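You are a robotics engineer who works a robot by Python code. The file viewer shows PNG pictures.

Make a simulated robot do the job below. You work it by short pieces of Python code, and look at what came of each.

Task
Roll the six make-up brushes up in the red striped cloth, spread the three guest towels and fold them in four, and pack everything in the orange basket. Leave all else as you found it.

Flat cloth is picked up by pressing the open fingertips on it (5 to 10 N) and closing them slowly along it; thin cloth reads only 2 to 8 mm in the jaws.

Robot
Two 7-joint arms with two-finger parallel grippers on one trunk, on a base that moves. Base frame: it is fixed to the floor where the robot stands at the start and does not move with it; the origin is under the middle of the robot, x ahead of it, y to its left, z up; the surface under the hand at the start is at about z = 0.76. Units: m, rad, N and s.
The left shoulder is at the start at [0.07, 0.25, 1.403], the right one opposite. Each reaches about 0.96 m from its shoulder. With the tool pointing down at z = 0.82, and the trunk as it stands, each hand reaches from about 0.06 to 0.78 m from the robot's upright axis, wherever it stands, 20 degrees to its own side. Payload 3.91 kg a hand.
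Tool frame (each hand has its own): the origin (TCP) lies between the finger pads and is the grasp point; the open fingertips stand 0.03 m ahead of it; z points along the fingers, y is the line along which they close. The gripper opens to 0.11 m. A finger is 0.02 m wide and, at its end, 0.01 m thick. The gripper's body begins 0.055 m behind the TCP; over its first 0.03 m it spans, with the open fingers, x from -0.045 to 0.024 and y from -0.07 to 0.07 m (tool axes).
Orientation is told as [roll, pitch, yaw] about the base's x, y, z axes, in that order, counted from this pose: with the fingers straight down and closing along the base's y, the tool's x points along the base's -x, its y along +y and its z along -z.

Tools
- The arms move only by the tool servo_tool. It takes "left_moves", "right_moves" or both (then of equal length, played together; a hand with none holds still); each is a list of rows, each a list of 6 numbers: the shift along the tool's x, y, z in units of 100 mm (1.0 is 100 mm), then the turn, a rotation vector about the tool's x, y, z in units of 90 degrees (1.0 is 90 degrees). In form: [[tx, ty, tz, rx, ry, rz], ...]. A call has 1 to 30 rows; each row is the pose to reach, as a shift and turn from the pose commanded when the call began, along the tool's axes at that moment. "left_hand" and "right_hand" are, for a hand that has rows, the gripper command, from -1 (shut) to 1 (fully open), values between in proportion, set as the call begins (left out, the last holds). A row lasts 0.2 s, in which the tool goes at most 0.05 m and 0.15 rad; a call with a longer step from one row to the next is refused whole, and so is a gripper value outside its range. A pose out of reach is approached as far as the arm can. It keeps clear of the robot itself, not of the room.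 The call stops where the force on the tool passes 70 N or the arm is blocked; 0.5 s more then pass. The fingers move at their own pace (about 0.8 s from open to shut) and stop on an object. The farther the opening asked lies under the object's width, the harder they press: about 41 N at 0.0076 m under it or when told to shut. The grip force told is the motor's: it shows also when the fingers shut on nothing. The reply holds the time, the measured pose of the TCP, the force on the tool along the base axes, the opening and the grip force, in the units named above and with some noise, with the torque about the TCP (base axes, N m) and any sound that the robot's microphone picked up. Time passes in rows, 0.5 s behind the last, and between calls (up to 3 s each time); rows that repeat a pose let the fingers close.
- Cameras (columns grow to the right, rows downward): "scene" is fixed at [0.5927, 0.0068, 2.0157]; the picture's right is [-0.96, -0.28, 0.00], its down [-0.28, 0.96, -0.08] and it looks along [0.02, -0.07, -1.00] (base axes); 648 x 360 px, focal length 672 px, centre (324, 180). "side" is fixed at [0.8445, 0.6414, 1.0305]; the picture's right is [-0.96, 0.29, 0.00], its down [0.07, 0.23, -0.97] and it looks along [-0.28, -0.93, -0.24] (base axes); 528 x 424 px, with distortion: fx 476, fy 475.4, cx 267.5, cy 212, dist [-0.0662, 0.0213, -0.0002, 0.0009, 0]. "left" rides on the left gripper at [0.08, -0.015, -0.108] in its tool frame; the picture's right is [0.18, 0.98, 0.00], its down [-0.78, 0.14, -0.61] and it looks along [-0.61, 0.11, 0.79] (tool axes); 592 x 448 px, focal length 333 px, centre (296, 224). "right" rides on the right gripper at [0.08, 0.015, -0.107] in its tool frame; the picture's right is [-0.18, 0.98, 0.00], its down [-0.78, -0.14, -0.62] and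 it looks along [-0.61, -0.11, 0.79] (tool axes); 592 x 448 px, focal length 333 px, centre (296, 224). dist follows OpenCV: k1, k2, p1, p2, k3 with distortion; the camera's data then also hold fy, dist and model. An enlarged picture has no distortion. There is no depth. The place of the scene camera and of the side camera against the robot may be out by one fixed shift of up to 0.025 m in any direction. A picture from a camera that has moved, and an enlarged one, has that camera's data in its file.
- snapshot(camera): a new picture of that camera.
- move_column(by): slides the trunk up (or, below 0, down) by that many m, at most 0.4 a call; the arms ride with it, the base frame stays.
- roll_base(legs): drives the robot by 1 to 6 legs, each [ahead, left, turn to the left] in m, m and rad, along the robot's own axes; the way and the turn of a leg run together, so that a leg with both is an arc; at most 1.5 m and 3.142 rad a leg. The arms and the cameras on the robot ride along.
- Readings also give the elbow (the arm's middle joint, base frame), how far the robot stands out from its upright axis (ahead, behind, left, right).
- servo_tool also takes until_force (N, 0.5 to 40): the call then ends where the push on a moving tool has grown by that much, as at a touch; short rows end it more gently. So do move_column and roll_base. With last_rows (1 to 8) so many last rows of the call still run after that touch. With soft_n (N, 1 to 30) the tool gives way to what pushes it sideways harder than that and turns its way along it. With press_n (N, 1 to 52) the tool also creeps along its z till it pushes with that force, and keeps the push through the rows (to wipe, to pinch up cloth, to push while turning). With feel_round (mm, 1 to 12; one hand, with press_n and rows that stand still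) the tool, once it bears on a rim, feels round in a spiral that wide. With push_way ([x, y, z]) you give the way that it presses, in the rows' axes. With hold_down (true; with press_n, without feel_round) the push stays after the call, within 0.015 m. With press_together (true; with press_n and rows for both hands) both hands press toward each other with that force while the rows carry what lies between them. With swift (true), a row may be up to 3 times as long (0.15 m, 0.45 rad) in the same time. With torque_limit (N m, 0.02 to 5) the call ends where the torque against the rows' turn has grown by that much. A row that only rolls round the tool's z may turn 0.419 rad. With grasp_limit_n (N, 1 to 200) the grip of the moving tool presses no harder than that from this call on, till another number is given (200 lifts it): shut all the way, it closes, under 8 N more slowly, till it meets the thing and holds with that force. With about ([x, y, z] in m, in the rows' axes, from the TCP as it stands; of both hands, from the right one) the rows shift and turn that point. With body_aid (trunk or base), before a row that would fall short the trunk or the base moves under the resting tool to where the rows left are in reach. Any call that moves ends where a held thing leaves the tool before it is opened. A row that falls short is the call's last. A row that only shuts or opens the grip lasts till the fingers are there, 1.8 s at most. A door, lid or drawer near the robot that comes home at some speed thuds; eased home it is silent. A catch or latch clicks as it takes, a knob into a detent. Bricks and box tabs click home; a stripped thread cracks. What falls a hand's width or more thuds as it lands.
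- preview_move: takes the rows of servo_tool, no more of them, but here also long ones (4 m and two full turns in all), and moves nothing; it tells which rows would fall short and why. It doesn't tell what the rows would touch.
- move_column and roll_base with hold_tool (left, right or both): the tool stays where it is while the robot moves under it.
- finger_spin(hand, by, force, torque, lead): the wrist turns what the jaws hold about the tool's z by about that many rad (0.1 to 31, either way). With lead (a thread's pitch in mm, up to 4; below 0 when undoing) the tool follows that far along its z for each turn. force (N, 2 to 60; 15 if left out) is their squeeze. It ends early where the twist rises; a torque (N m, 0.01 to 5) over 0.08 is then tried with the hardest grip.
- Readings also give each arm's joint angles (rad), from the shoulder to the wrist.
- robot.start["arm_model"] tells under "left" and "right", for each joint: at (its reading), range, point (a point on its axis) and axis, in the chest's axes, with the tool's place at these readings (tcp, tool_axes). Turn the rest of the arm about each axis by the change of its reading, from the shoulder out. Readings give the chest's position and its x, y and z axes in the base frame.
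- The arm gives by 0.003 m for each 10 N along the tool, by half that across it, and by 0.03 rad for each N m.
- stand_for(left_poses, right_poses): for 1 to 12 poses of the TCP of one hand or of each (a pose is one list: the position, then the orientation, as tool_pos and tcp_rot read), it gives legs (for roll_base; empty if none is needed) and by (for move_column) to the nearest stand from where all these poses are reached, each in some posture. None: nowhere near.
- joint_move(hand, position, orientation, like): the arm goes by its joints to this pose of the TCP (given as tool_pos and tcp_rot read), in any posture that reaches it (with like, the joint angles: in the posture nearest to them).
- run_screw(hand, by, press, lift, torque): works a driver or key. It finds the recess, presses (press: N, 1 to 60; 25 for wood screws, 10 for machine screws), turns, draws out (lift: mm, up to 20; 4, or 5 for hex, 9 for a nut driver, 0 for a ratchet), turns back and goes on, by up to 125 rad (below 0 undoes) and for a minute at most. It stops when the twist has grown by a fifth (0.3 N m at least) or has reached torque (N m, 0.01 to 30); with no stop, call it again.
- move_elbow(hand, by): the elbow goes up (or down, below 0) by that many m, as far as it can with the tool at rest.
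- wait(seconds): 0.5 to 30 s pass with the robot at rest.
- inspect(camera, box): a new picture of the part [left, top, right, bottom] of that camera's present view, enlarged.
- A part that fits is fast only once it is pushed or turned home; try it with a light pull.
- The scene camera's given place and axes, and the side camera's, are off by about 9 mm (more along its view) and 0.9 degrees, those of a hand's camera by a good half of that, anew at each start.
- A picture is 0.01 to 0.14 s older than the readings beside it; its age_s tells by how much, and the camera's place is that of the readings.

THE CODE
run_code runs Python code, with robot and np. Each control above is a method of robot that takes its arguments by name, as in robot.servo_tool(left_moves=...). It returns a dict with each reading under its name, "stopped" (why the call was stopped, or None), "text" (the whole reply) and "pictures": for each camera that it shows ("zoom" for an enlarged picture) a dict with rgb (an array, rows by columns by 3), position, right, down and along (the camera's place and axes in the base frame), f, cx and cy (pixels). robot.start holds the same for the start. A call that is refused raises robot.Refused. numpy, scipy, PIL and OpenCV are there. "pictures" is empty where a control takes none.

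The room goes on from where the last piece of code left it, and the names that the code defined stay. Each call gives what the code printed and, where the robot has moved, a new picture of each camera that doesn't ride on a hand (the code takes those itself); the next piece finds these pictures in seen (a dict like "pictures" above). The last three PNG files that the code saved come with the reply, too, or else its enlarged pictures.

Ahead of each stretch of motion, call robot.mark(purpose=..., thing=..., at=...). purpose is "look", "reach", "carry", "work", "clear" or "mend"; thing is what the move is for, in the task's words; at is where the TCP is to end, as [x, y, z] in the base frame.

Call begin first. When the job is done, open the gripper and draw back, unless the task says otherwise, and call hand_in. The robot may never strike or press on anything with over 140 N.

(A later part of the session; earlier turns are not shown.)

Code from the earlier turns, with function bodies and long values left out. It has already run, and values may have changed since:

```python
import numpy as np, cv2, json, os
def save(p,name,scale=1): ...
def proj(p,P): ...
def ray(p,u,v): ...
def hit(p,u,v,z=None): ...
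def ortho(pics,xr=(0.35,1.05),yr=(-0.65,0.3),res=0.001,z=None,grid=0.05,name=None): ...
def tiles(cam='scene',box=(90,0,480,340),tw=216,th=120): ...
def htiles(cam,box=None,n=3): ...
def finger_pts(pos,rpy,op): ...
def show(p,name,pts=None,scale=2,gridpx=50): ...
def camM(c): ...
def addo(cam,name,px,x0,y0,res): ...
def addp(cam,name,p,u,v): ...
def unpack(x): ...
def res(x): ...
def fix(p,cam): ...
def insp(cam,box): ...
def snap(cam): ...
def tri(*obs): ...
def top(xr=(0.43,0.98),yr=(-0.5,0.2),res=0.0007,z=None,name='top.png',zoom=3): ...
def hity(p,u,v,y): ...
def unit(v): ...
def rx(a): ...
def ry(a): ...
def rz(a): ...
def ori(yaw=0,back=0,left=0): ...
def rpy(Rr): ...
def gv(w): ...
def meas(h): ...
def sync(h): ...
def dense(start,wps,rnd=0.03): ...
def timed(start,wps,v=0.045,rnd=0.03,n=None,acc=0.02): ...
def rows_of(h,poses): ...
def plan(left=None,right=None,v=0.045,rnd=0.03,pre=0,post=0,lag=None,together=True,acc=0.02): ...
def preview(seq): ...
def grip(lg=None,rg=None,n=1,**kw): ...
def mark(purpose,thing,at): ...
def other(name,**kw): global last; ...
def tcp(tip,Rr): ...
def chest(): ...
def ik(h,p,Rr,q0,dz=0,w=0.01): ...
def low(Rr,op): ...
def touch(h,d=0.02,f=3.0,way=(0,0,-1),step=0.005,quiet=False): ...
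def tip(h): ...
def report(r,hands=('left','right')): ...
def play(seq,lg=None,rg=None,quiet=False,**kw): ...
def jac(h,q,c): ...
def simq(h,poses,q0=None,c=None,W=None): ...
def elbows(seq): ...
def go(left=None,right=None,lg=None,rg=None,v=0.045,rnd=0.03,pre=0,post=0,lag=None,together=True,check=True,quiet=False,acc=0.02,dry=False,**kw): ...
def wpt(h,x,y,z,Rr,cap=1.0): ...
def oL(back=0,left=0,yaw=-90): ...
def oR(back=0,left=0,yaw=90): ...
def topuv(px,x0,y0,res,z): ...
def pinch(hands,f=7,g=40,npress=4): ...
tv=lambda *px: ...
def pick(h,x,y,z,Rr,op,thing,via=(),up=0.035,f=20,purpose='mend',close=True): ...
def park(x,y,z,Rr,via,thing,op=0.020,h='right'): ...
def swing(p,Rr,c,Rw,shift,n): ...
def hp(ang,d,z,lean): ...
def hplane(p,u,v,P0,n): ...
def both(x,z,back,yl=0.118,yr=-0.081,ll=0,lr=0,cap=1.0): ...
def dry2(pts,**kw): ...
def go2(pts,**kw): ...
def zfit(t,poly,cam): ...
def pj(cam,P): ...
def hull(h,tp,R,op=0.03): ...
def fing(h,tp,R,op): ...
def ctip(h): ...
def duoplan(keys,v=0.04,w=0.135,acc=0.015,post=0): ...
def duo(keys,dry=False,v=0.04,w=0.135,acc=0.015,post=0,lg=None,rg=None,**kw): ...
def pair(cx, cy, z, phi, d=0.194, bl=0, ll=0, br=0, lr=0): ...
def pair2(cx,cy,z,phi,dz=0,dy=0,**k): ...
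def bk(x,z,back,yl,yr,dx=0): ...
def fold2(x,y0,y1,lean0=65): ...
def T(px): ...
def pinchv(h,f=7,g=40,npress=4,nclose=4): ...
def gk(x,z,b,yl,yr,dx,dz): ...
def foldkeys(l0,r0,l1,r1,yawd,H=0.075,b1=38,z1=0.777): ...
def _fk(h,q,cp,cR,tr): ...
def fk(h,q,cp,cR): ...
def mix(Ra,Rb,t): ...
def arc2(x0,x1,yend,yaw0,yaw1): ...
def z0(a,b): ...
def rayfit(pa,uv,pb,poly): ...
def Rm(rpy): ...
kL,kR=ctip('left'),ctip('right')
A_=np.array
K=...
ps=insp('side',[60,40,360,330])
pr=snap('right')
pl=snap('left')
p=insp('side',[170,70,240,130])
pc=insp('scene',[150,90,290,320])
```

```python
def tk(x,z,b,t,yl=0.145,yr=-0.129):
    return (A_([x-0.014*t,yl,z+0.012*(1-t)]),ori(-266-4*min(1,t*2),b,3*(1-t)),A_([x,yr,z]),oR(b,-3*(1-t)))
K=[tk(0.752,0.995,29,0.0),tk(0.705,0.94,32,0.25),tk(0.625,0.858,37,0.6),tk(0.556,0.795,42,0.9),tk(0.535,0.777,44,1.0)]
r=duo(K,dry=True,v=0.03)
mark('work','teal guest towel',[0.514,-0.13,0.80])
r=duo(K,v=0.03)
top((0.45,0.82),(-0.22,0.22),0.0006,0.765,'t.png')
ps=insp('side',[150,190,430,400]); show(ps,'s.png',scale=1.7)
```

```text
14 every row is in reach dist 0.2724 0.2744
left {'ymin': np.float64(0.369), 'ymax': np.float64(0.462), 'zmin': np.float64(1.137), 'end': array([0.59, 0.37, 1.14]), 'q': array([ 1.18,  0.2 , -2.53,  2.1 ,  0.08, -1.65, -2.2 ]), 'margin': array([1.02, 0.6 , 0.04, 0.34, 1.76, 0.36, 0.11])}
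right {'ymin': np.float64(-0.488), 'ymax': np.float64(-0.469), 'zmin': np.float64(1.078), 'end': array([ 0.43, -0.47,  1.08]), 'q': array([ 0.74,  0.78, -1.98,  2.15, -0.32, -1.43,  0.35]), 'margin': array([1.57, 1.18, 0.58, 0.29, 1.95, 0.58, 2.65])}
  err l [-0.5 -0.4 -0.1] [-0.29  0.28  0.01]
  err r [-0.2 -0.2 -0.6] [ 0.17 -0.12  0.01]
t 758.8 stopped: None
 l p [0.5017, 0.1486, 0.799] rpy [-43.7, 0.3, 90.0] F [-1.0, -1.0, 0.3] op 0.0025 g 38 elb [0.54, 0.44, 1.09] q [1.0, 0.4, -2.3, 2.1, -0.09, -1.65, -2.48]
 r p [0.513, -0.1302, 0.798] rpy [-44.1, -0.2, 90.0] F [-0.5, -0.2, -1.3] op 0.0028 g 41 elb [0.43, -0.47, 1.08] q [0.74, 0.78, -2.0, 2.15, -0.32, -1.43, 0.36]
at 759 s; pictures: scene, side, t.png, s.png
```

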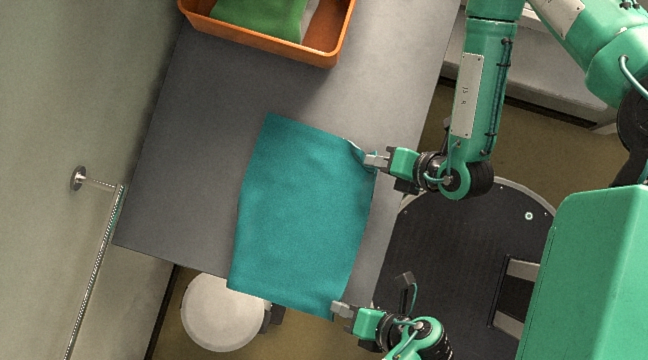

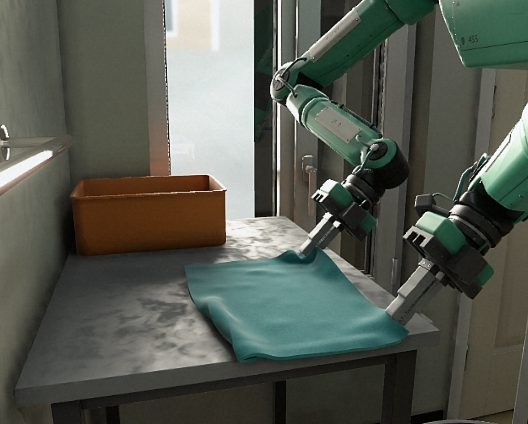

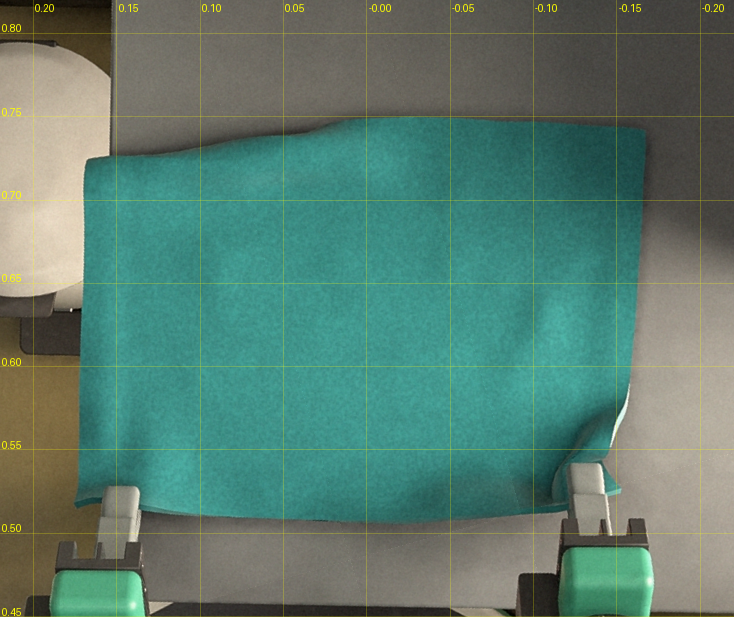

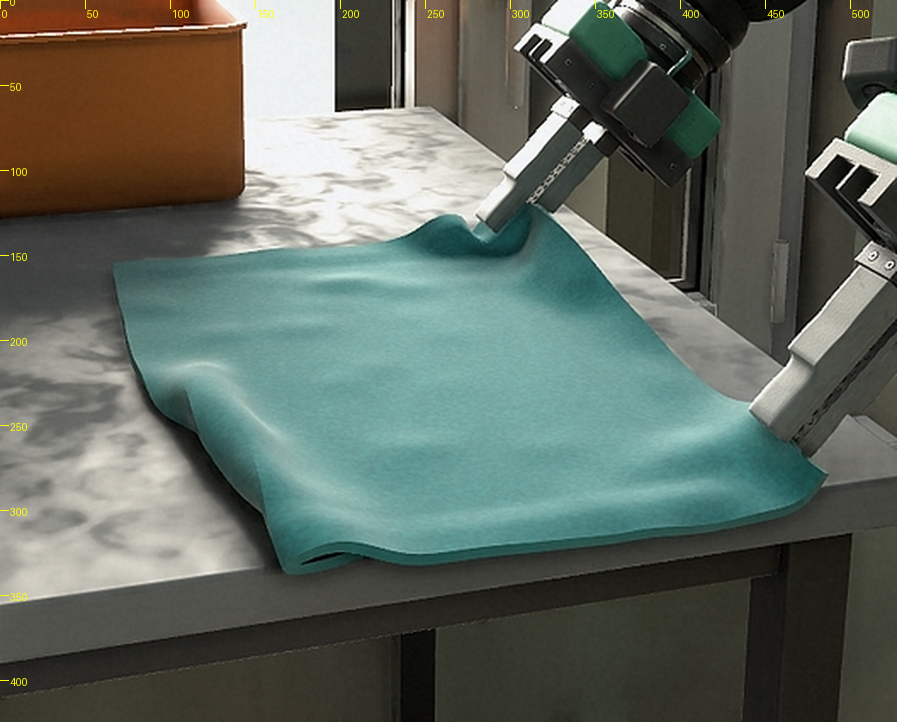

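```python
def tk2(x,z,b,t,ll=0,yl=0.147,yr=-0.128):
    return (A_([x-0.008*t,yl,z+0.012*(1-t)]),ori(-266-4*min(1,t*2),b,ll),A_([x,yr,z]),oR(b,-3*(1-t)))
K=[tk2(0.556,0.80,42,0.9),tk2(0.63,0.875,37,0.6,-2),tk2(0.72,0.97,32,0.25,-4),tk2(0.805,1.015,29,0.0,-5)]
r=duo(K,dry=True,v=0.035)
mark('mend','teal guest towel',[0.79,-0.13,1.04])
r=duo(K,v=0.035)
ps=insp('side',[60,60,360,370]); show(ps,'s.png',scale=1.7)
pr=snap('right'); show(pr,'r.png',scale=1.2)
pc=insp('scene',[130,90,290,320]); show(pc,'c.png',scale=1.5)
```

```text
13 every row is in reach dist 0.2746 0.2753
left {'ymin': np.float64(0.446), 'ymax': np.float64(0.488), 'zmin': np.float64(1.1), 'end': array([0.59, 0.47, 1.32]), 'q': array([ 1.62,  0.5 , -1.86,  1.82,  1.02, -1.29, -3.2 ]), 'margin': array([ 1.34,  0.81,  0.28,  0.34,  1.84,  0.39, -0.2 ])}
right {'ymin': np.float64(-0.489), 'ymax': np.float64(-0.465), 'zmin': np.float64(1.085), 'end': array([ 0.53, -0.46,  1.25]), 'q': array([ 1.4 ,  0.77, -1.61,  1.9 ,  0.94, -1.23, -0.31]), 'margin': array([1.57, 1.17, 0.59, 0.27, 1.92, 0.59, 2.66])}
  err l [ 1.4 -0.3 -0.1] [-0.13  0.02 -0.28]
  err r [0.5 0.2 0.6] [ 0.15 -0.11 -0.11]
t 762.0 stopped: None
 l p [0.7939, 0.1484, 1.0535] rpy [-29.2, -2.9, 93.2] F [-1.1, -0.9, 0.0] op 0.0025 g 37 elb [0.59, 0.41, 1.45] q [1.99, 0.32, -2.33, 1.83, 1.22, -0.93, -3.0]
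 r p [0.79, -0.1302, 1.0418] rpy [-29.1, -3.2, 89.9] F [-0.5, 0.3, -1.0] op 0.0028 g 41 elb [0.53, -0.47, 1.25] q [1.4, 0.78, -1.61, 1.92, 0.93, -1.24, -0.3]
at 764 s; pictures: scene, side, s.png, r.png, c.png
```

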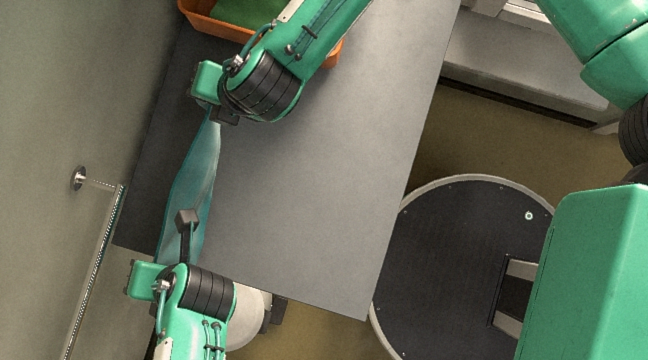

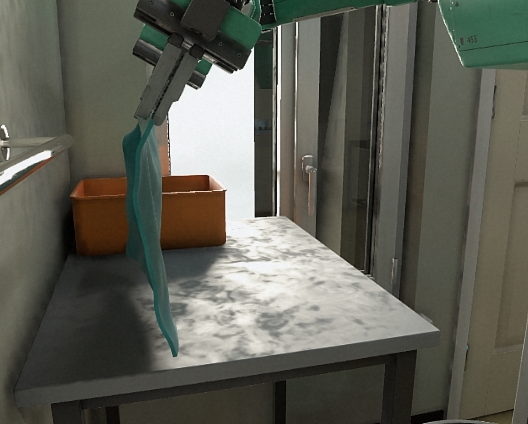

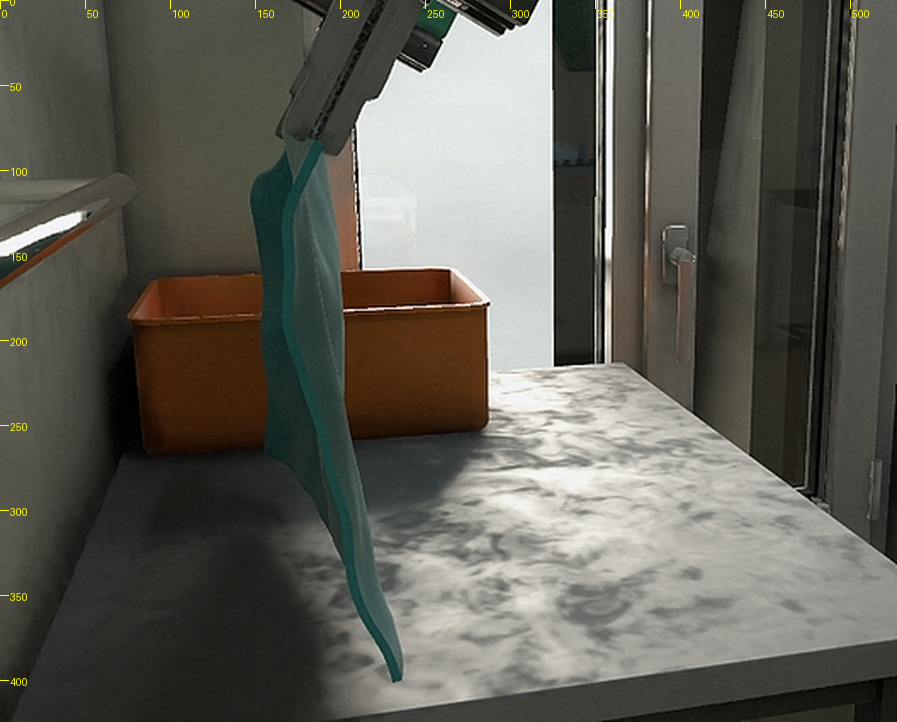

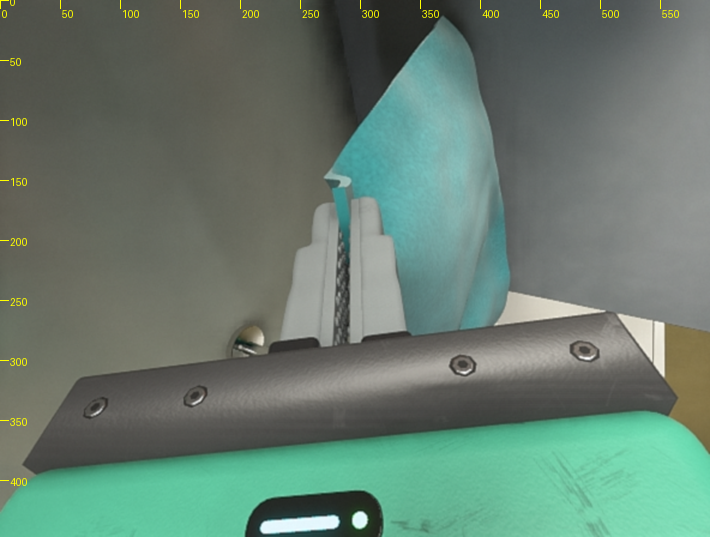

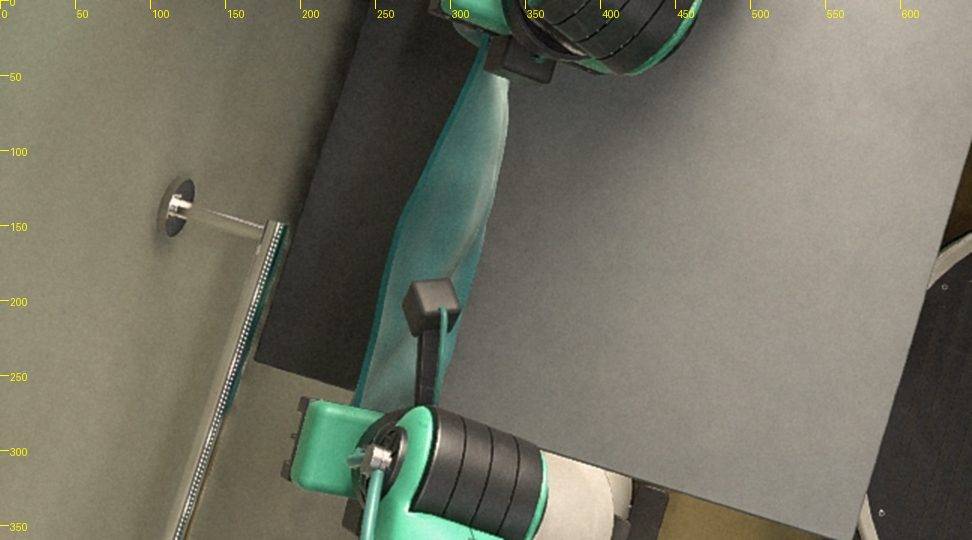

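```python
print(hity(ps,233,400,0.17),tri((ps,156,267),(pr,368,14)))
K=[tk2(0.795,0.988,29,0.0,-5),tk2(0.745,0.977,31,0.1,-4),tk2(0.69,0.947,33,0.3,-3),tk2(0.615,0.868,37,0.6,-2),tk2(0.552,0.797,42,0.9),tk2(0.528,0.777,44,1.0)]
r=duo(K,dry=True,v=0.028)
mark('work','teal guest towel',[0.507,-0.13,0.80])
r=duo(K,v=0.028)
top((0.45,0.82),(-0.22,0.22),0.0006,0.765,'t.png')
ps=insp('side',[150,190,430,400]); show(ps,'s.png',scale=1.7)
```

```text
[0.78155095 0.17       0.78482622] (array([ 0.8366, -0.1553,  0.7961]), np.float64(0.0018))
16 every row is in reach dist 0.275 0.2753
left {'ymin': np.float64(0.336), 'ymax': np.float64(0.412), 'zmin': np.float64(1.156), 'end': array([0.6 , 0.34, 1.16]), 'q': array([ 1.24,  0.12, -2.61,  2.1 ,  0.14, -1.64, -2.09]), 'margin': array([ 1.01,  0.52, -0.05,  0.32,  1.67,  0.37,  0.02])}
right {'ymin': np.float64(-0.491), 'ymax': np.float64(-0.465), 'zmin': np.float64(1.076), 'end': array([ 0.43, -0.47,  1.08]), 'q': array([ 0.74,  0.78, -2.  ,  2.16, -0.33, -1.44,  0.36]), 'margin': array([1.59, 1.17, 0.57, 0.25, 1.95, 0.56, 2.64])}
  err l [-0.9  0.4 -0.3] [-0.17  0.23 -0.1 ]
  err r [ 0.1 -0.3 -0.3] [ 0.11 -0.    0.13]
t 768.1 stopped: None
 l p [0.5003, 0.1514, 0.7988] rpy [-43.8, 0.2, 89.9] F [-0.7, -1.0, 0.3] op 0.0025 g 37 elb [0.54, 0.44, 1.09] q [0.99, 0.41, -2.3, 2.1, -0.09, -1.65, -2.48]
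 r p [0.5063, -0.1293, 0.7983] rpy [-44.0, -0.1, 90.1] F [-0.6, 0.1, -1.3] op 0.0028 g 41 elb [0.42, -0.47, 1.08] q [0.73, 0.78, -2.0, 2.16, -0.34, -1.44, 0.36]
at 768 s; pictures: scene, side, t.png, s.png
```

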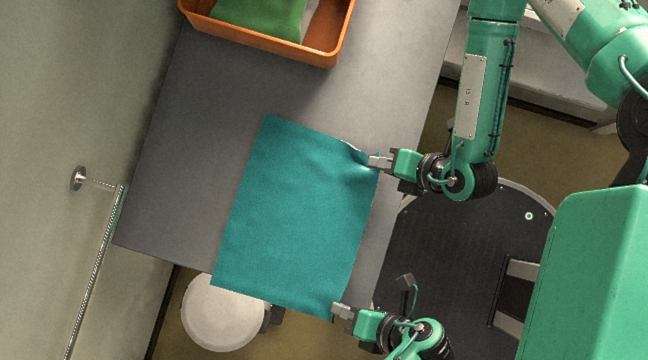

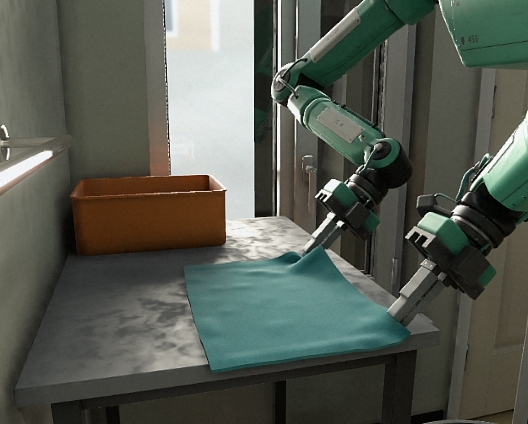

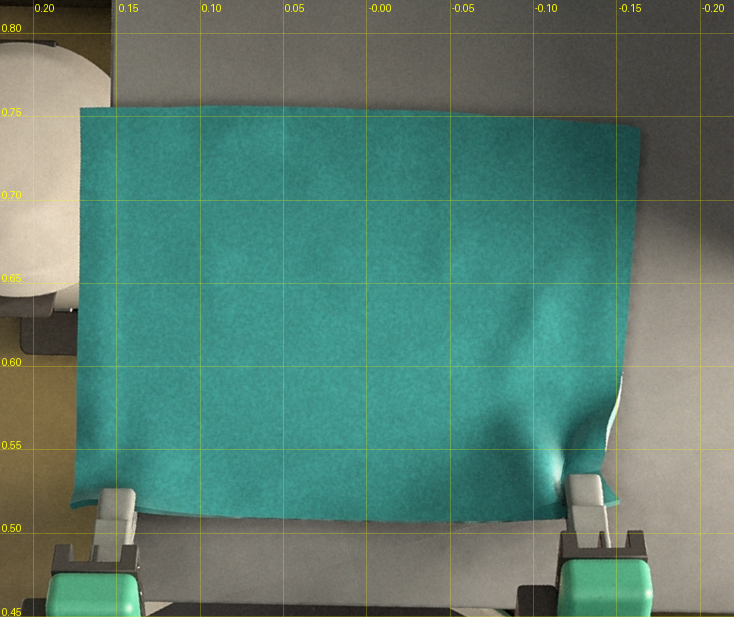

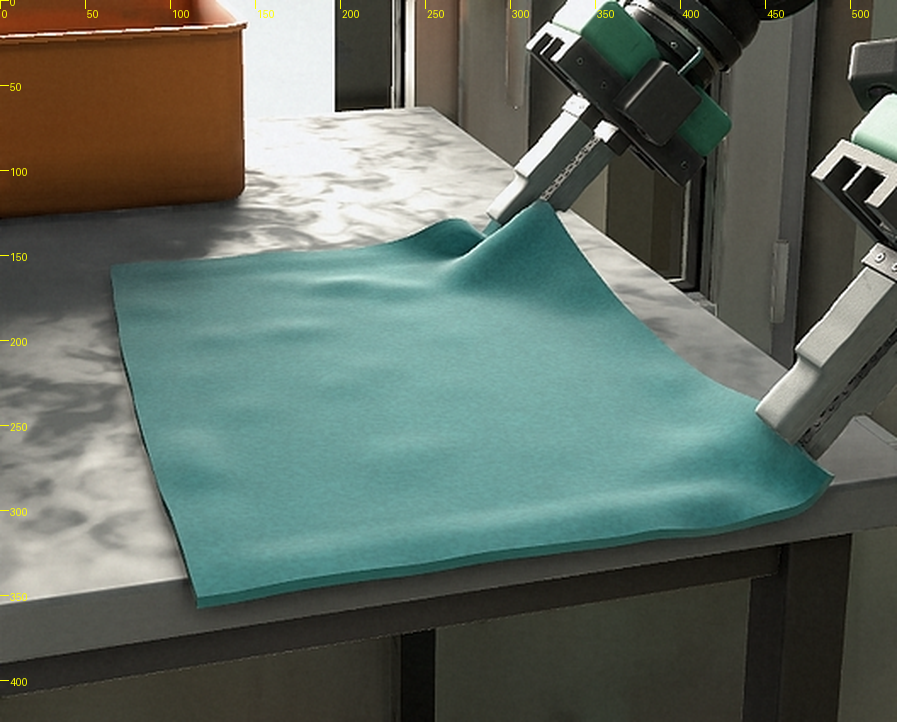

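```python
mark('clear','teal guest towel',[0.47,-0.135,0.83])
Lw=[wpt('left',0.503,0.147,0.777,ori(-270,44,0)),wpt('left',0.492,0.147,0.785,ori(-270,43,0)),wpt('left',0.495,0.15,0.815,ori(-262,38,0))]
Rw=[wpt('right',0.503,-0.132,0.777,oR(44,0)),wpt('right',0.486,-0.134,0.785,oR(43,0)),wpt('right',0.490,-0.134,0.815,oR(38,0))]
r=go(left=Lw,right=Rw,lg=0.016,rg=0.016,pre=1,v=0.015,rnd=0.008)
top((0.45,0.82),(-0.22,0.22),0.0005,0.763,'t.png')
ps=insp('side',[150,190,430,400]); show(ps,'s.png',scale=1.7)
```

```text
err l [-0.3  0.1  0.8] [-0.09  0.19 -0.25]
  err r [-0.6  0.3  0.1] [-0.    0.13  0.18]
t 770.3 stopped: None
 l p [0.4782, 0.1541, 0.8399] rpy [-37.5, 5.0, 96.1] F [-0.7, -1.0, 0.1] op 0.0165 g 0 elb [0.53, 0.47, 1.1] q [1.0, 0.47, -2.22, 2.26, 0.0, -1.68, -2.43]
 r p [0.4699, -0.1347, 0.8387] rpy [-37.9, 0.0, 90.2] F [-0.2, 0.1, -0.8] op 0.0157 g 0 elb [0.42, -0.48, 1.09] q [0.75, 0.84, -2.0, 2.33, -0.23, -1.52, 0.3]
at 770 s; pictures: scene, side, t.png, s.png
```

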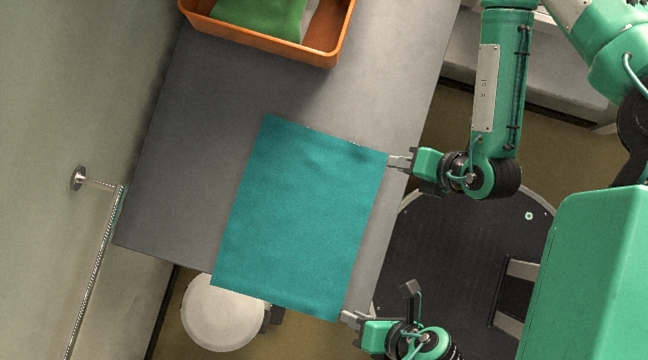

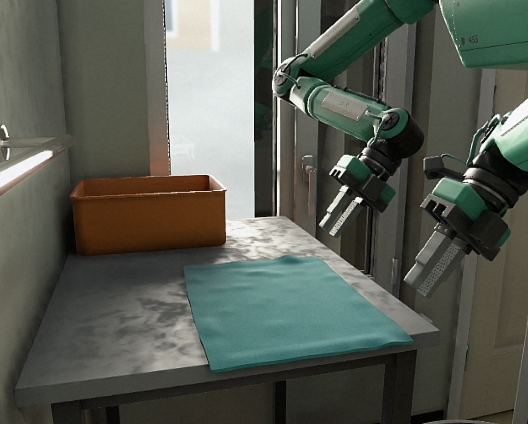

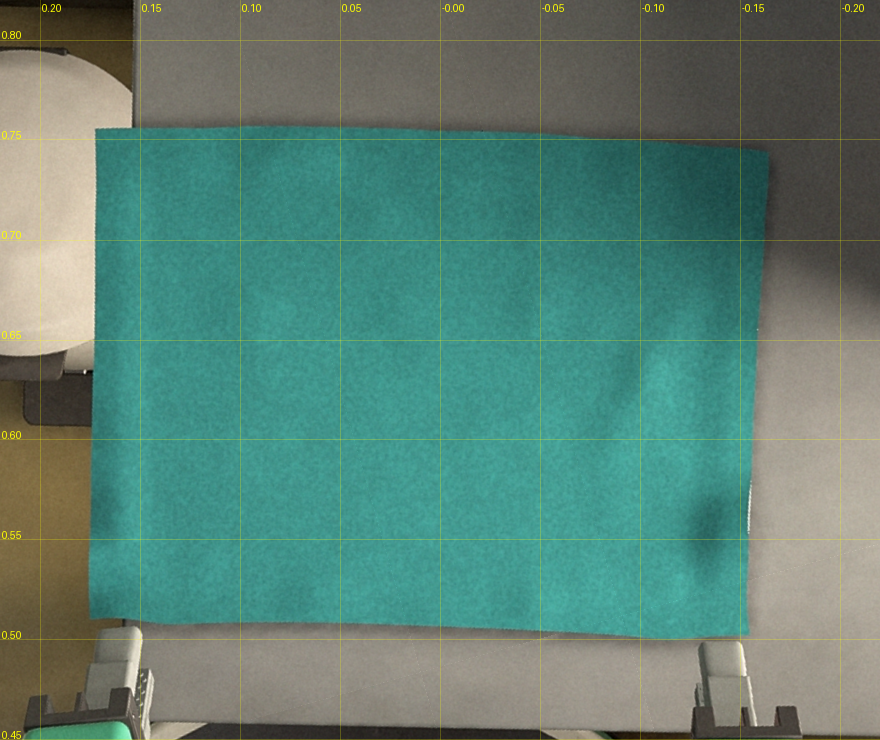

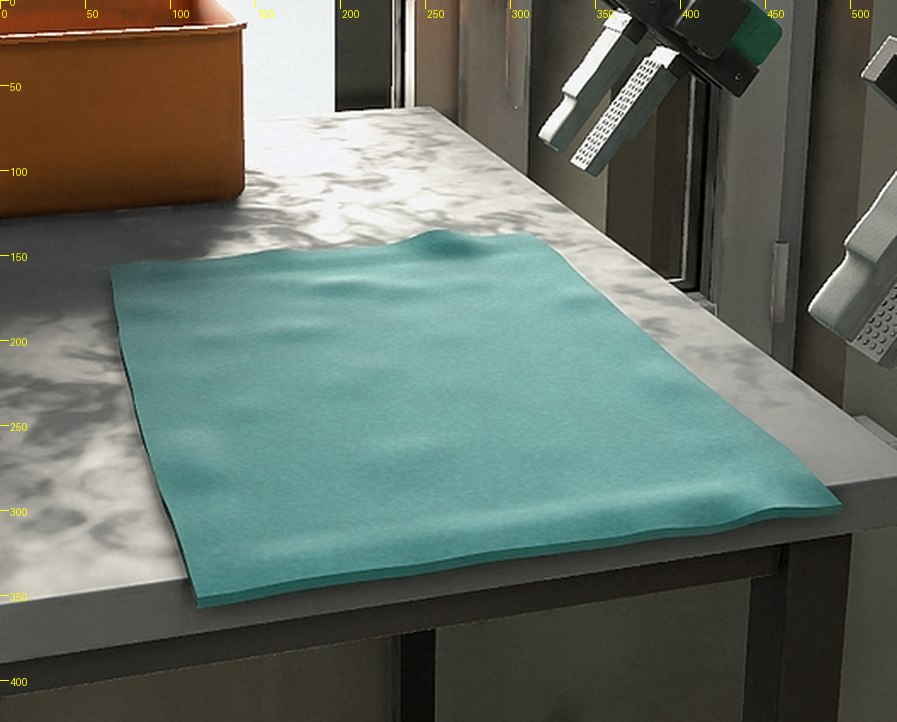

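```python
RLp=oL(0,0); RRp=rz(-3)@oR(0,0)
pL=A_([0.737,0.127,0.767]); pR=A_([0.7275,-0.130,0.767])
Lw=[wpt('left',0.56,0.148,0.84,ori(-205,25,0)),wpt('left',0.66,0.136,0.835,ori(-140,10,0)),wpt('left',0.735,0.127,0.80,ori(-92,0,0)),wpt('left',0.737,0.127,0.775,RLp)]
Rw=[wpt('right',0.56,-0.133,0.84,oR(25,0)),wpt('right',0.66,-0.131,0.835,oR(10,0)),wpt('right',0.726,-0.130,0.80,RRp),wpt('right',0.7275,-0.130,0.775,RRp)]
r=go(left=Lw,right=Rw,dry=True)
mark('reach','teal guest towel',[0.7275,-0.130,0.797])
r=go(left=Lw,right=Rw,lg=0.029,rg=0.029)
pl=insp('left',[190,80,410,260]); 
pr=insp('right',[190,80,410,260]); 
def drop(h): 
    F=np.array(fing(h,tip(h),meas(h)[1],0.029)); F[:,2]=0.764; return list(F)
show(pl,'l.png',scale=1.5,pts=drop('left')); show(pr,'r.png',scale=1.5,pts=drop('right'))
ps=insp('side',[150,190,430,400]); show(ps,'s.png',scale=1.7)
```

```text
25 every row is in reach {'left': {'ymin': np.float64(0.403), 'ymax': np.float64(0.515), 'zmin': np.float64(1.013), 'end': array([0.49, 0.4 , 1.01]), 'q': array([ 0.7 ,  0.3 , -1.05,  1.39,  0.74, -1.56, -0.71]), 'margin': array([1.85, 0.7 , 0.37, 0.26, 2.11, 0.33, 0.59])}, 'right': {'ymin': np.float64(-0.49), 'ymax': np.float64(-0.409), 'zmin': np.float64(1.093), 'end': array([ 0.54, -0.41,  1.15]), 'q': array([ 1.11,  0.6 , -1.72,  1.51,  1.19, -1.16, -0.5 ]), 'margin': array([1.82, 1.  , 0.57, 0.19, 1.67, 0.5 , 2.51])}}
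  err l [ 0.4 -0.6 -0.6] [-0.11  0.23 -0.41]
  err r [-0.3  0.4  0. ] [ 0.11 -0.12 -0.03]
t 775.6 stopped: None
 l p [0.7394, 0.1304, 0.8049] rpy [-0.2, -0.1, -90.4] F [-0.5, -0.8, 0.1] op 0.0294 g 0 elb [0.49, 0.41, 1.01] q [0.7, 0.31, -1.05, 1.41, 0.74, -1.56, -0.71]
 r p [0.7262, -0.1306, 0.805] rpy [-0.1, -0.1, 87.0] F [0.0, -0.4, 0.0] op 0.0286 g 0 elb [0.53, -0.41, 1.15] q [1.1, 0.61, -1.7, 1.53, 1.17, -1.17, -0.48]
at 776 s; pictures: scene, side, l.png, r.png, s.png
```

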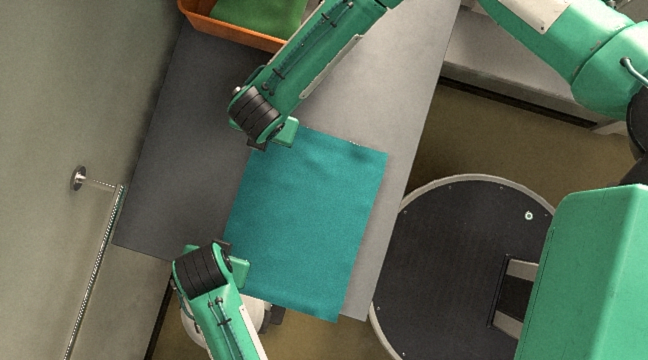

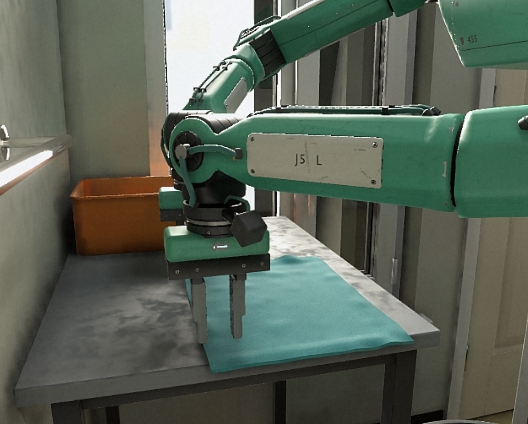

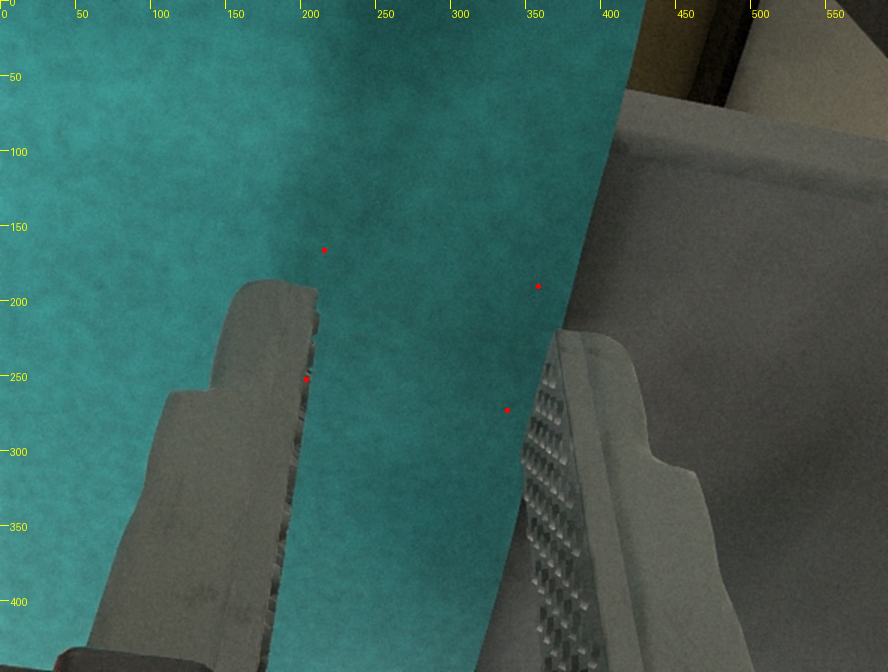

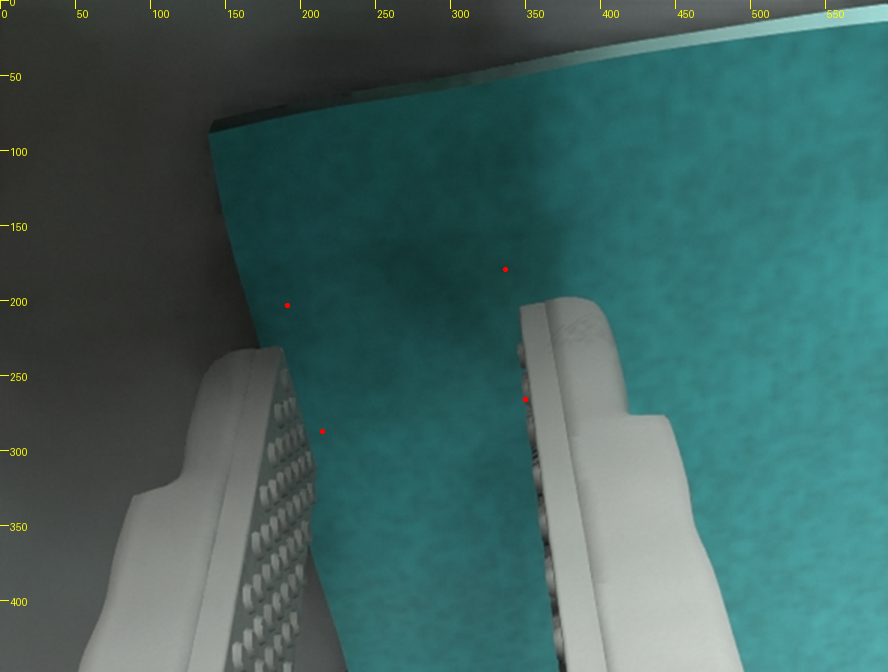

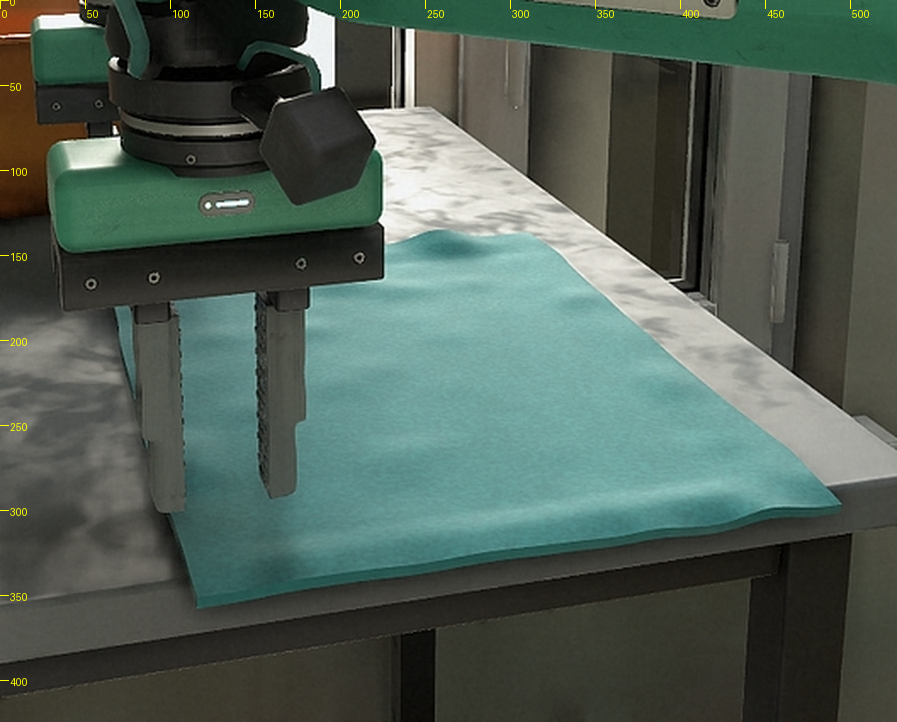

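```python
r=go(left=[wpt('left',0.7362,0.127,0.767,RLp)],right=[wpt('right',0.7275,-0.130,0.767,RRp)],v=0.01,quiet=True)
mark('work','teal guest towel',[0.7275,-0.130,0.792])
r=pinch(('left','right'))
pl=insp('left',[190,80,410,260]); pr=insp('right',[190,80,410,260])
show(pl,'l.png',scale=1.3); show(pr,'r.png',scale=1.3)
ps=insp('side',[150,190,430,400]); show(ps,'s.png',scale=1.7)
print(ctip('left'),ctip('right'))
```

```text
t 777.7 stopped: None
 l p [0.7377, 0.1309, 0.7934] rpy [-0.2, -0.1, -90.0] F [0.0, -0.6, 5.9] op 0.0294 g 0 elb [0.48, 0.4, 1.01] q [0.69, 0.3, -1.06, 1.38, 0.73, -1.54, -0.71]
 r p [0.7272, -0.1306, 0.793] rpy [-0.1, -0.1, 87.0] F [-1.6, -0.9, 6.9] op 0.0286 g 0 elb [0.53, -0.41, 1.14] q [1.09, 0.59, -1.7, 1.5, 1.16, -1.15, -0.5]
 extra {'left_mean force': [-1.04, -0.47, 3.52], 'right_mean force': [-0.12, -0.51, 2.7]}
  err l [ 0.8 -0.2  0.3] [-0.06 -0.17  0.  ]
  err r [ 0.1  0.8 -0.1] [ 0.11 -0.01 -0.06]
t 780.0 stopped: None
 l p [0.7385, 0.1307, 0.7937] rpy [0.0, -0.2, -90.0] F [-0.6, -0.9, 6.5] op 0.0000 g 32 elb [0.48, 0.4, 1.01] q [0.69, 0.3, -1.06, 1.38, 0.73, -1.54, -0.71]
 r p [0.7273, -0.1298, 0.7929] rpy [-0.1, -0.2, 86.9] F [-1.0, -1.0, 7.4] op 0.0034 g 40 elb [0.53, -0.41, 1.14] q [1.09, 0.59, -1.7, 1.5, 1.17, -1.15, -0.5]
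 extra {'left_mean force': [-0.54, -0.72, 6.71], 'right_mean force': [-0.95, -0.55, 7.11]}
[0.73650007 0.12661    0.76320013] [ 0.72836637 -0.1286834   0.7629003 ]
at 780 s; pictures: scene, side, l.png, r.png, s.png
```

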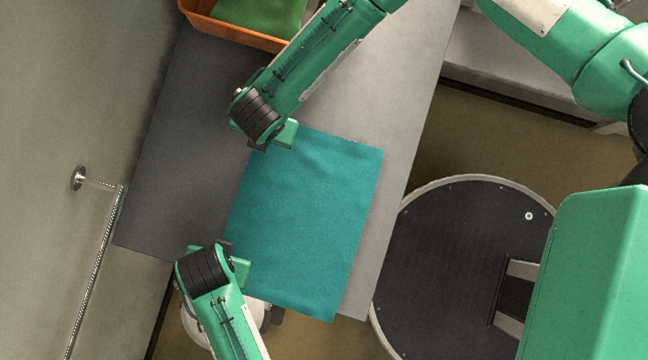

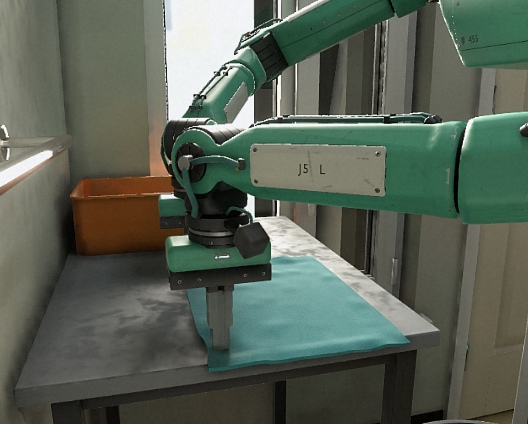

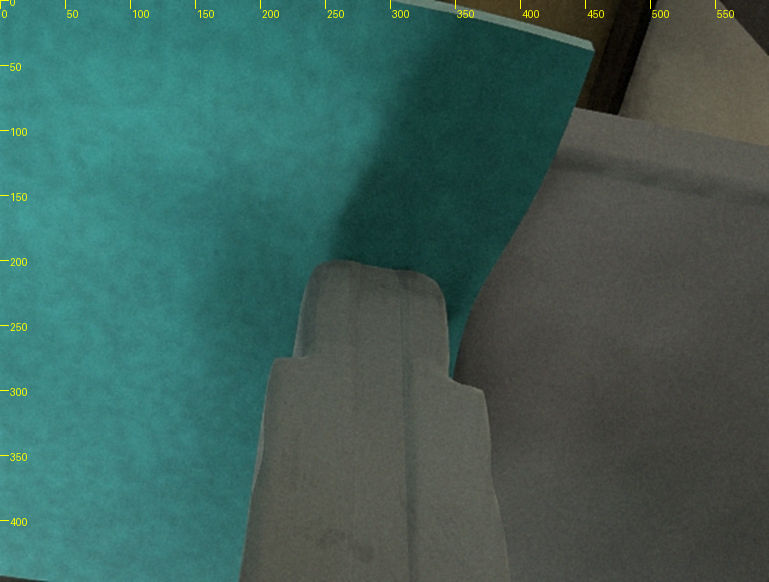

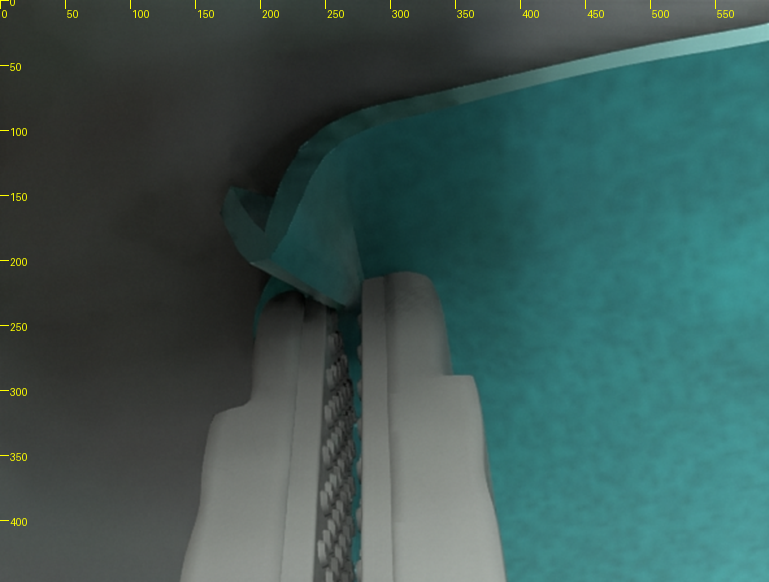

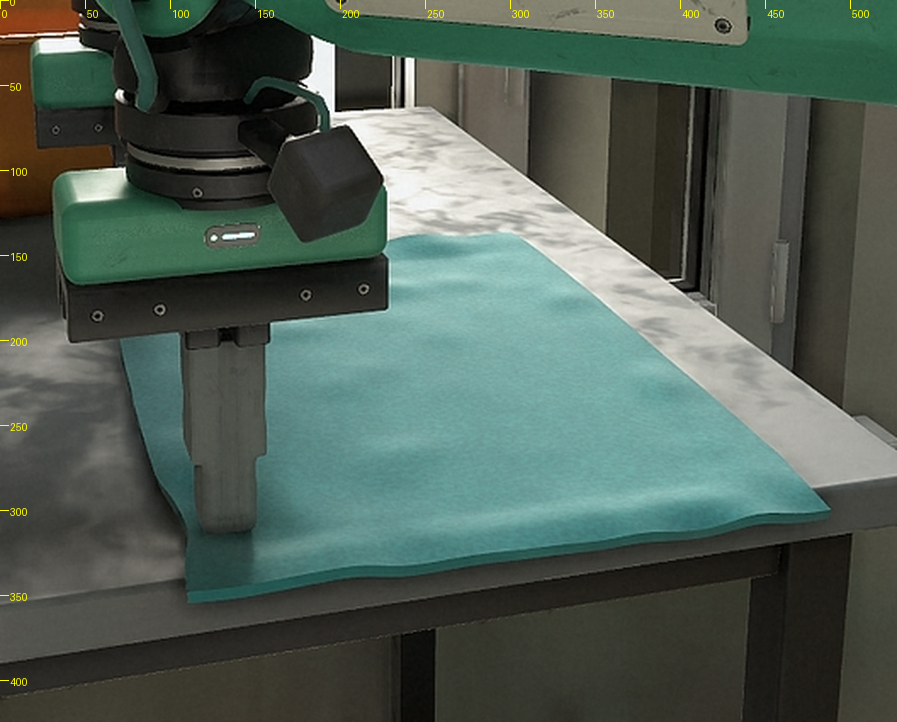

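```python
mark('mend','teal guest towel',[0.737,0.125,0.802])
r=go(left=[wpt('left',0.7365,0.125,0.773,RLp)],v=0.012,quiet=True)
r=grip(lg=0.038,n=1)
pl=insp('left',[170,60,430,260])
F=np.array(fing('left',tip('left'),meas('left')[1],0.038)); F[:,2]=0.764
show(pl,'l.png',scale=1.5,pts=list(F)); print(F.round(4),tip('left'),ctip('left'))
ps=insp('side',[150,190,430,400]); show(ps,'s.png',scale=1.7)
```

```text
err l [0.2 0.8 0.3] [-0.17  0.11  0.05]
t 781.6 stopped: None
 l p [0.738, 0.1299, 0.8001] rpy [-0.1, -0.2, -90.0] F [-0.7, -0.8, -0.2] op 0.0381 g 0 elb [0.49, 0.4, 1.01] q [0.7, 0.31, -1.05, 1.4, 0.74, -1.55, -0.7]
 extra {'left_mean force': [-0.62, -0.82, -0.2], 'right_mean force': [-1.43, -0.92, 7.5]}
[[0.7189 0.1198 0.764 ]
 [0.7189 0.1398 0.764 ]
 [0.7569 0.1198 0.764 ]
 [0.7569 0.1398 0.764 ]] [0.73794007 0.12980995 0.77010019] [0.736  0.1259 0.7696]
at 782 s; pictures: scene, side, l.png, s.png
```

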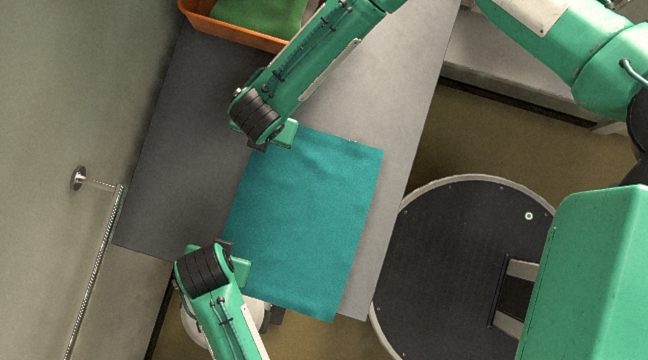

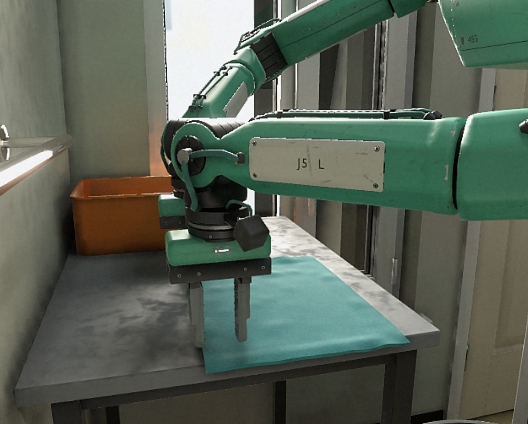

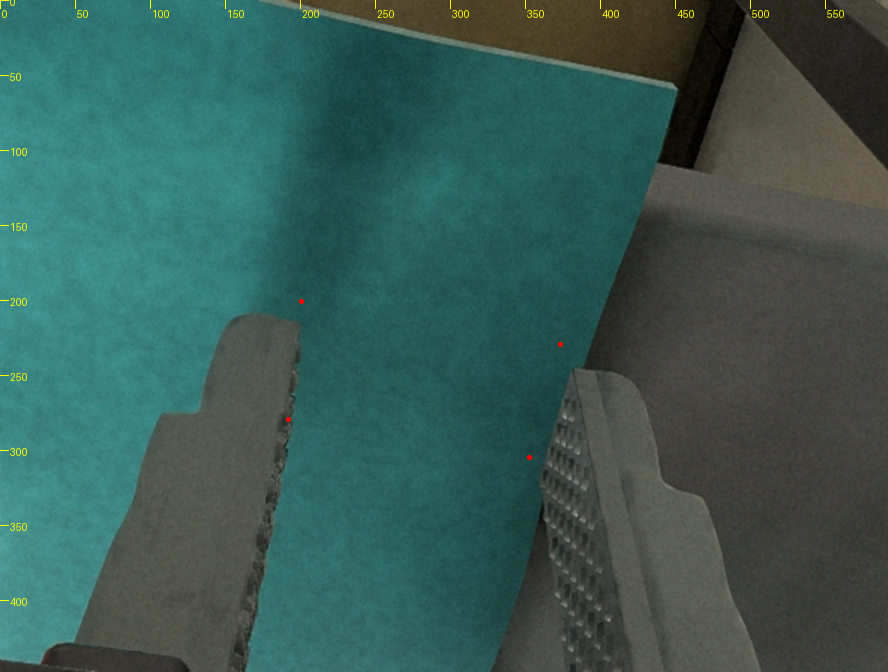

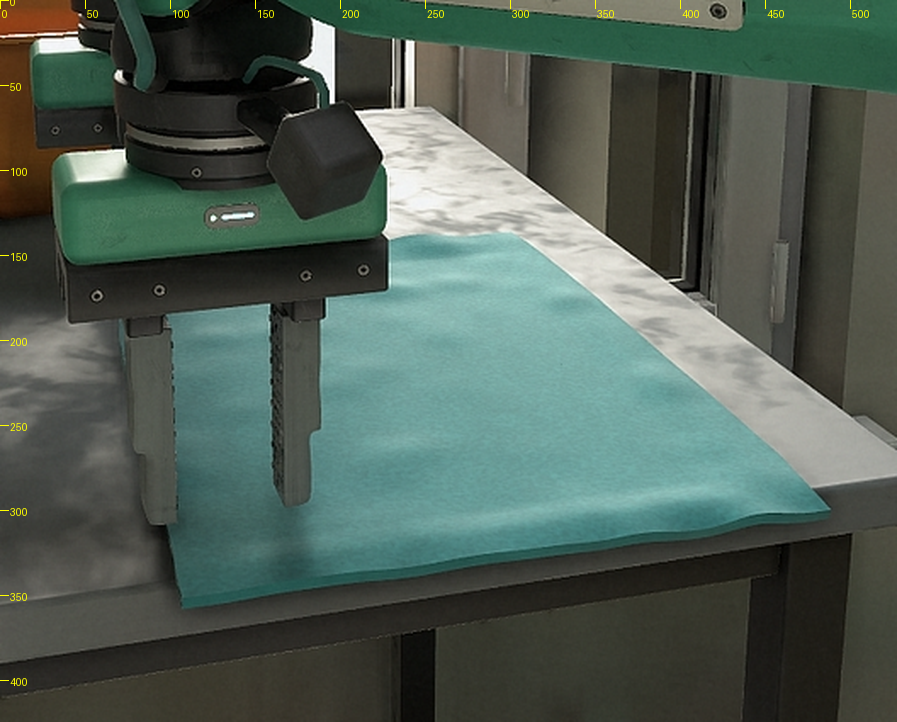

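```python
r=go(left=[wpt('left',0.7345,0.125,0.766,RLp)],v=0.01,quiet=True)
r=pinch(('left',),f=8)
pl=insp('left',[190,80,410,260])
show(pl,'l.png',scale=1.3)
ps=insp('side',[150,190,430,400]); show(ps,'s.png',scale=1.7)
print(ctip('left'),ctip('right'))
```

```text
t 783.2 stopped: None
 l p [0.7363, 0.1285, 0.7933] rpy [-0.1, -0.2, -90.0] F [-0.9, -0.1, 7.8] op 0.0381 g 0 elb [0.48, 0.4, 1.01] q [0.69, 0.3, -1.06, 1.38, 0.73, -1.54, -0.7]
 extra {'left_mean force': [-1.25, -0.72, 4.84], 'right_mean force': [-0.87, -0.71, 7.08]}
  err l [ 0.2 -0.7  0.3] [-0.06  0.17 -0.06]
t 789.0 stopped: None
 l p [0.7365, 0.1278, 0.7936] rpy [-0.3, -0.2, -90.0] F [-2.3, -1.0, 8.1] op 0.0067 g 7 elb [0.49, 0.4, 1.01] q [0.69, 0.3, -1.06, 1.38, 0.73, -1.54, -0.71]
 extra {'left_mean force': [-2.38, -1.02, 8.1], 'right_mean force': [-0.69, -0.74, 7.07]}
[0.73434998 0.12368003 0.76310061] [ 0.72836637 -0.1286834   0.7629003 ]
at 789 s; pictures: scene, side, l.png, s.png
```

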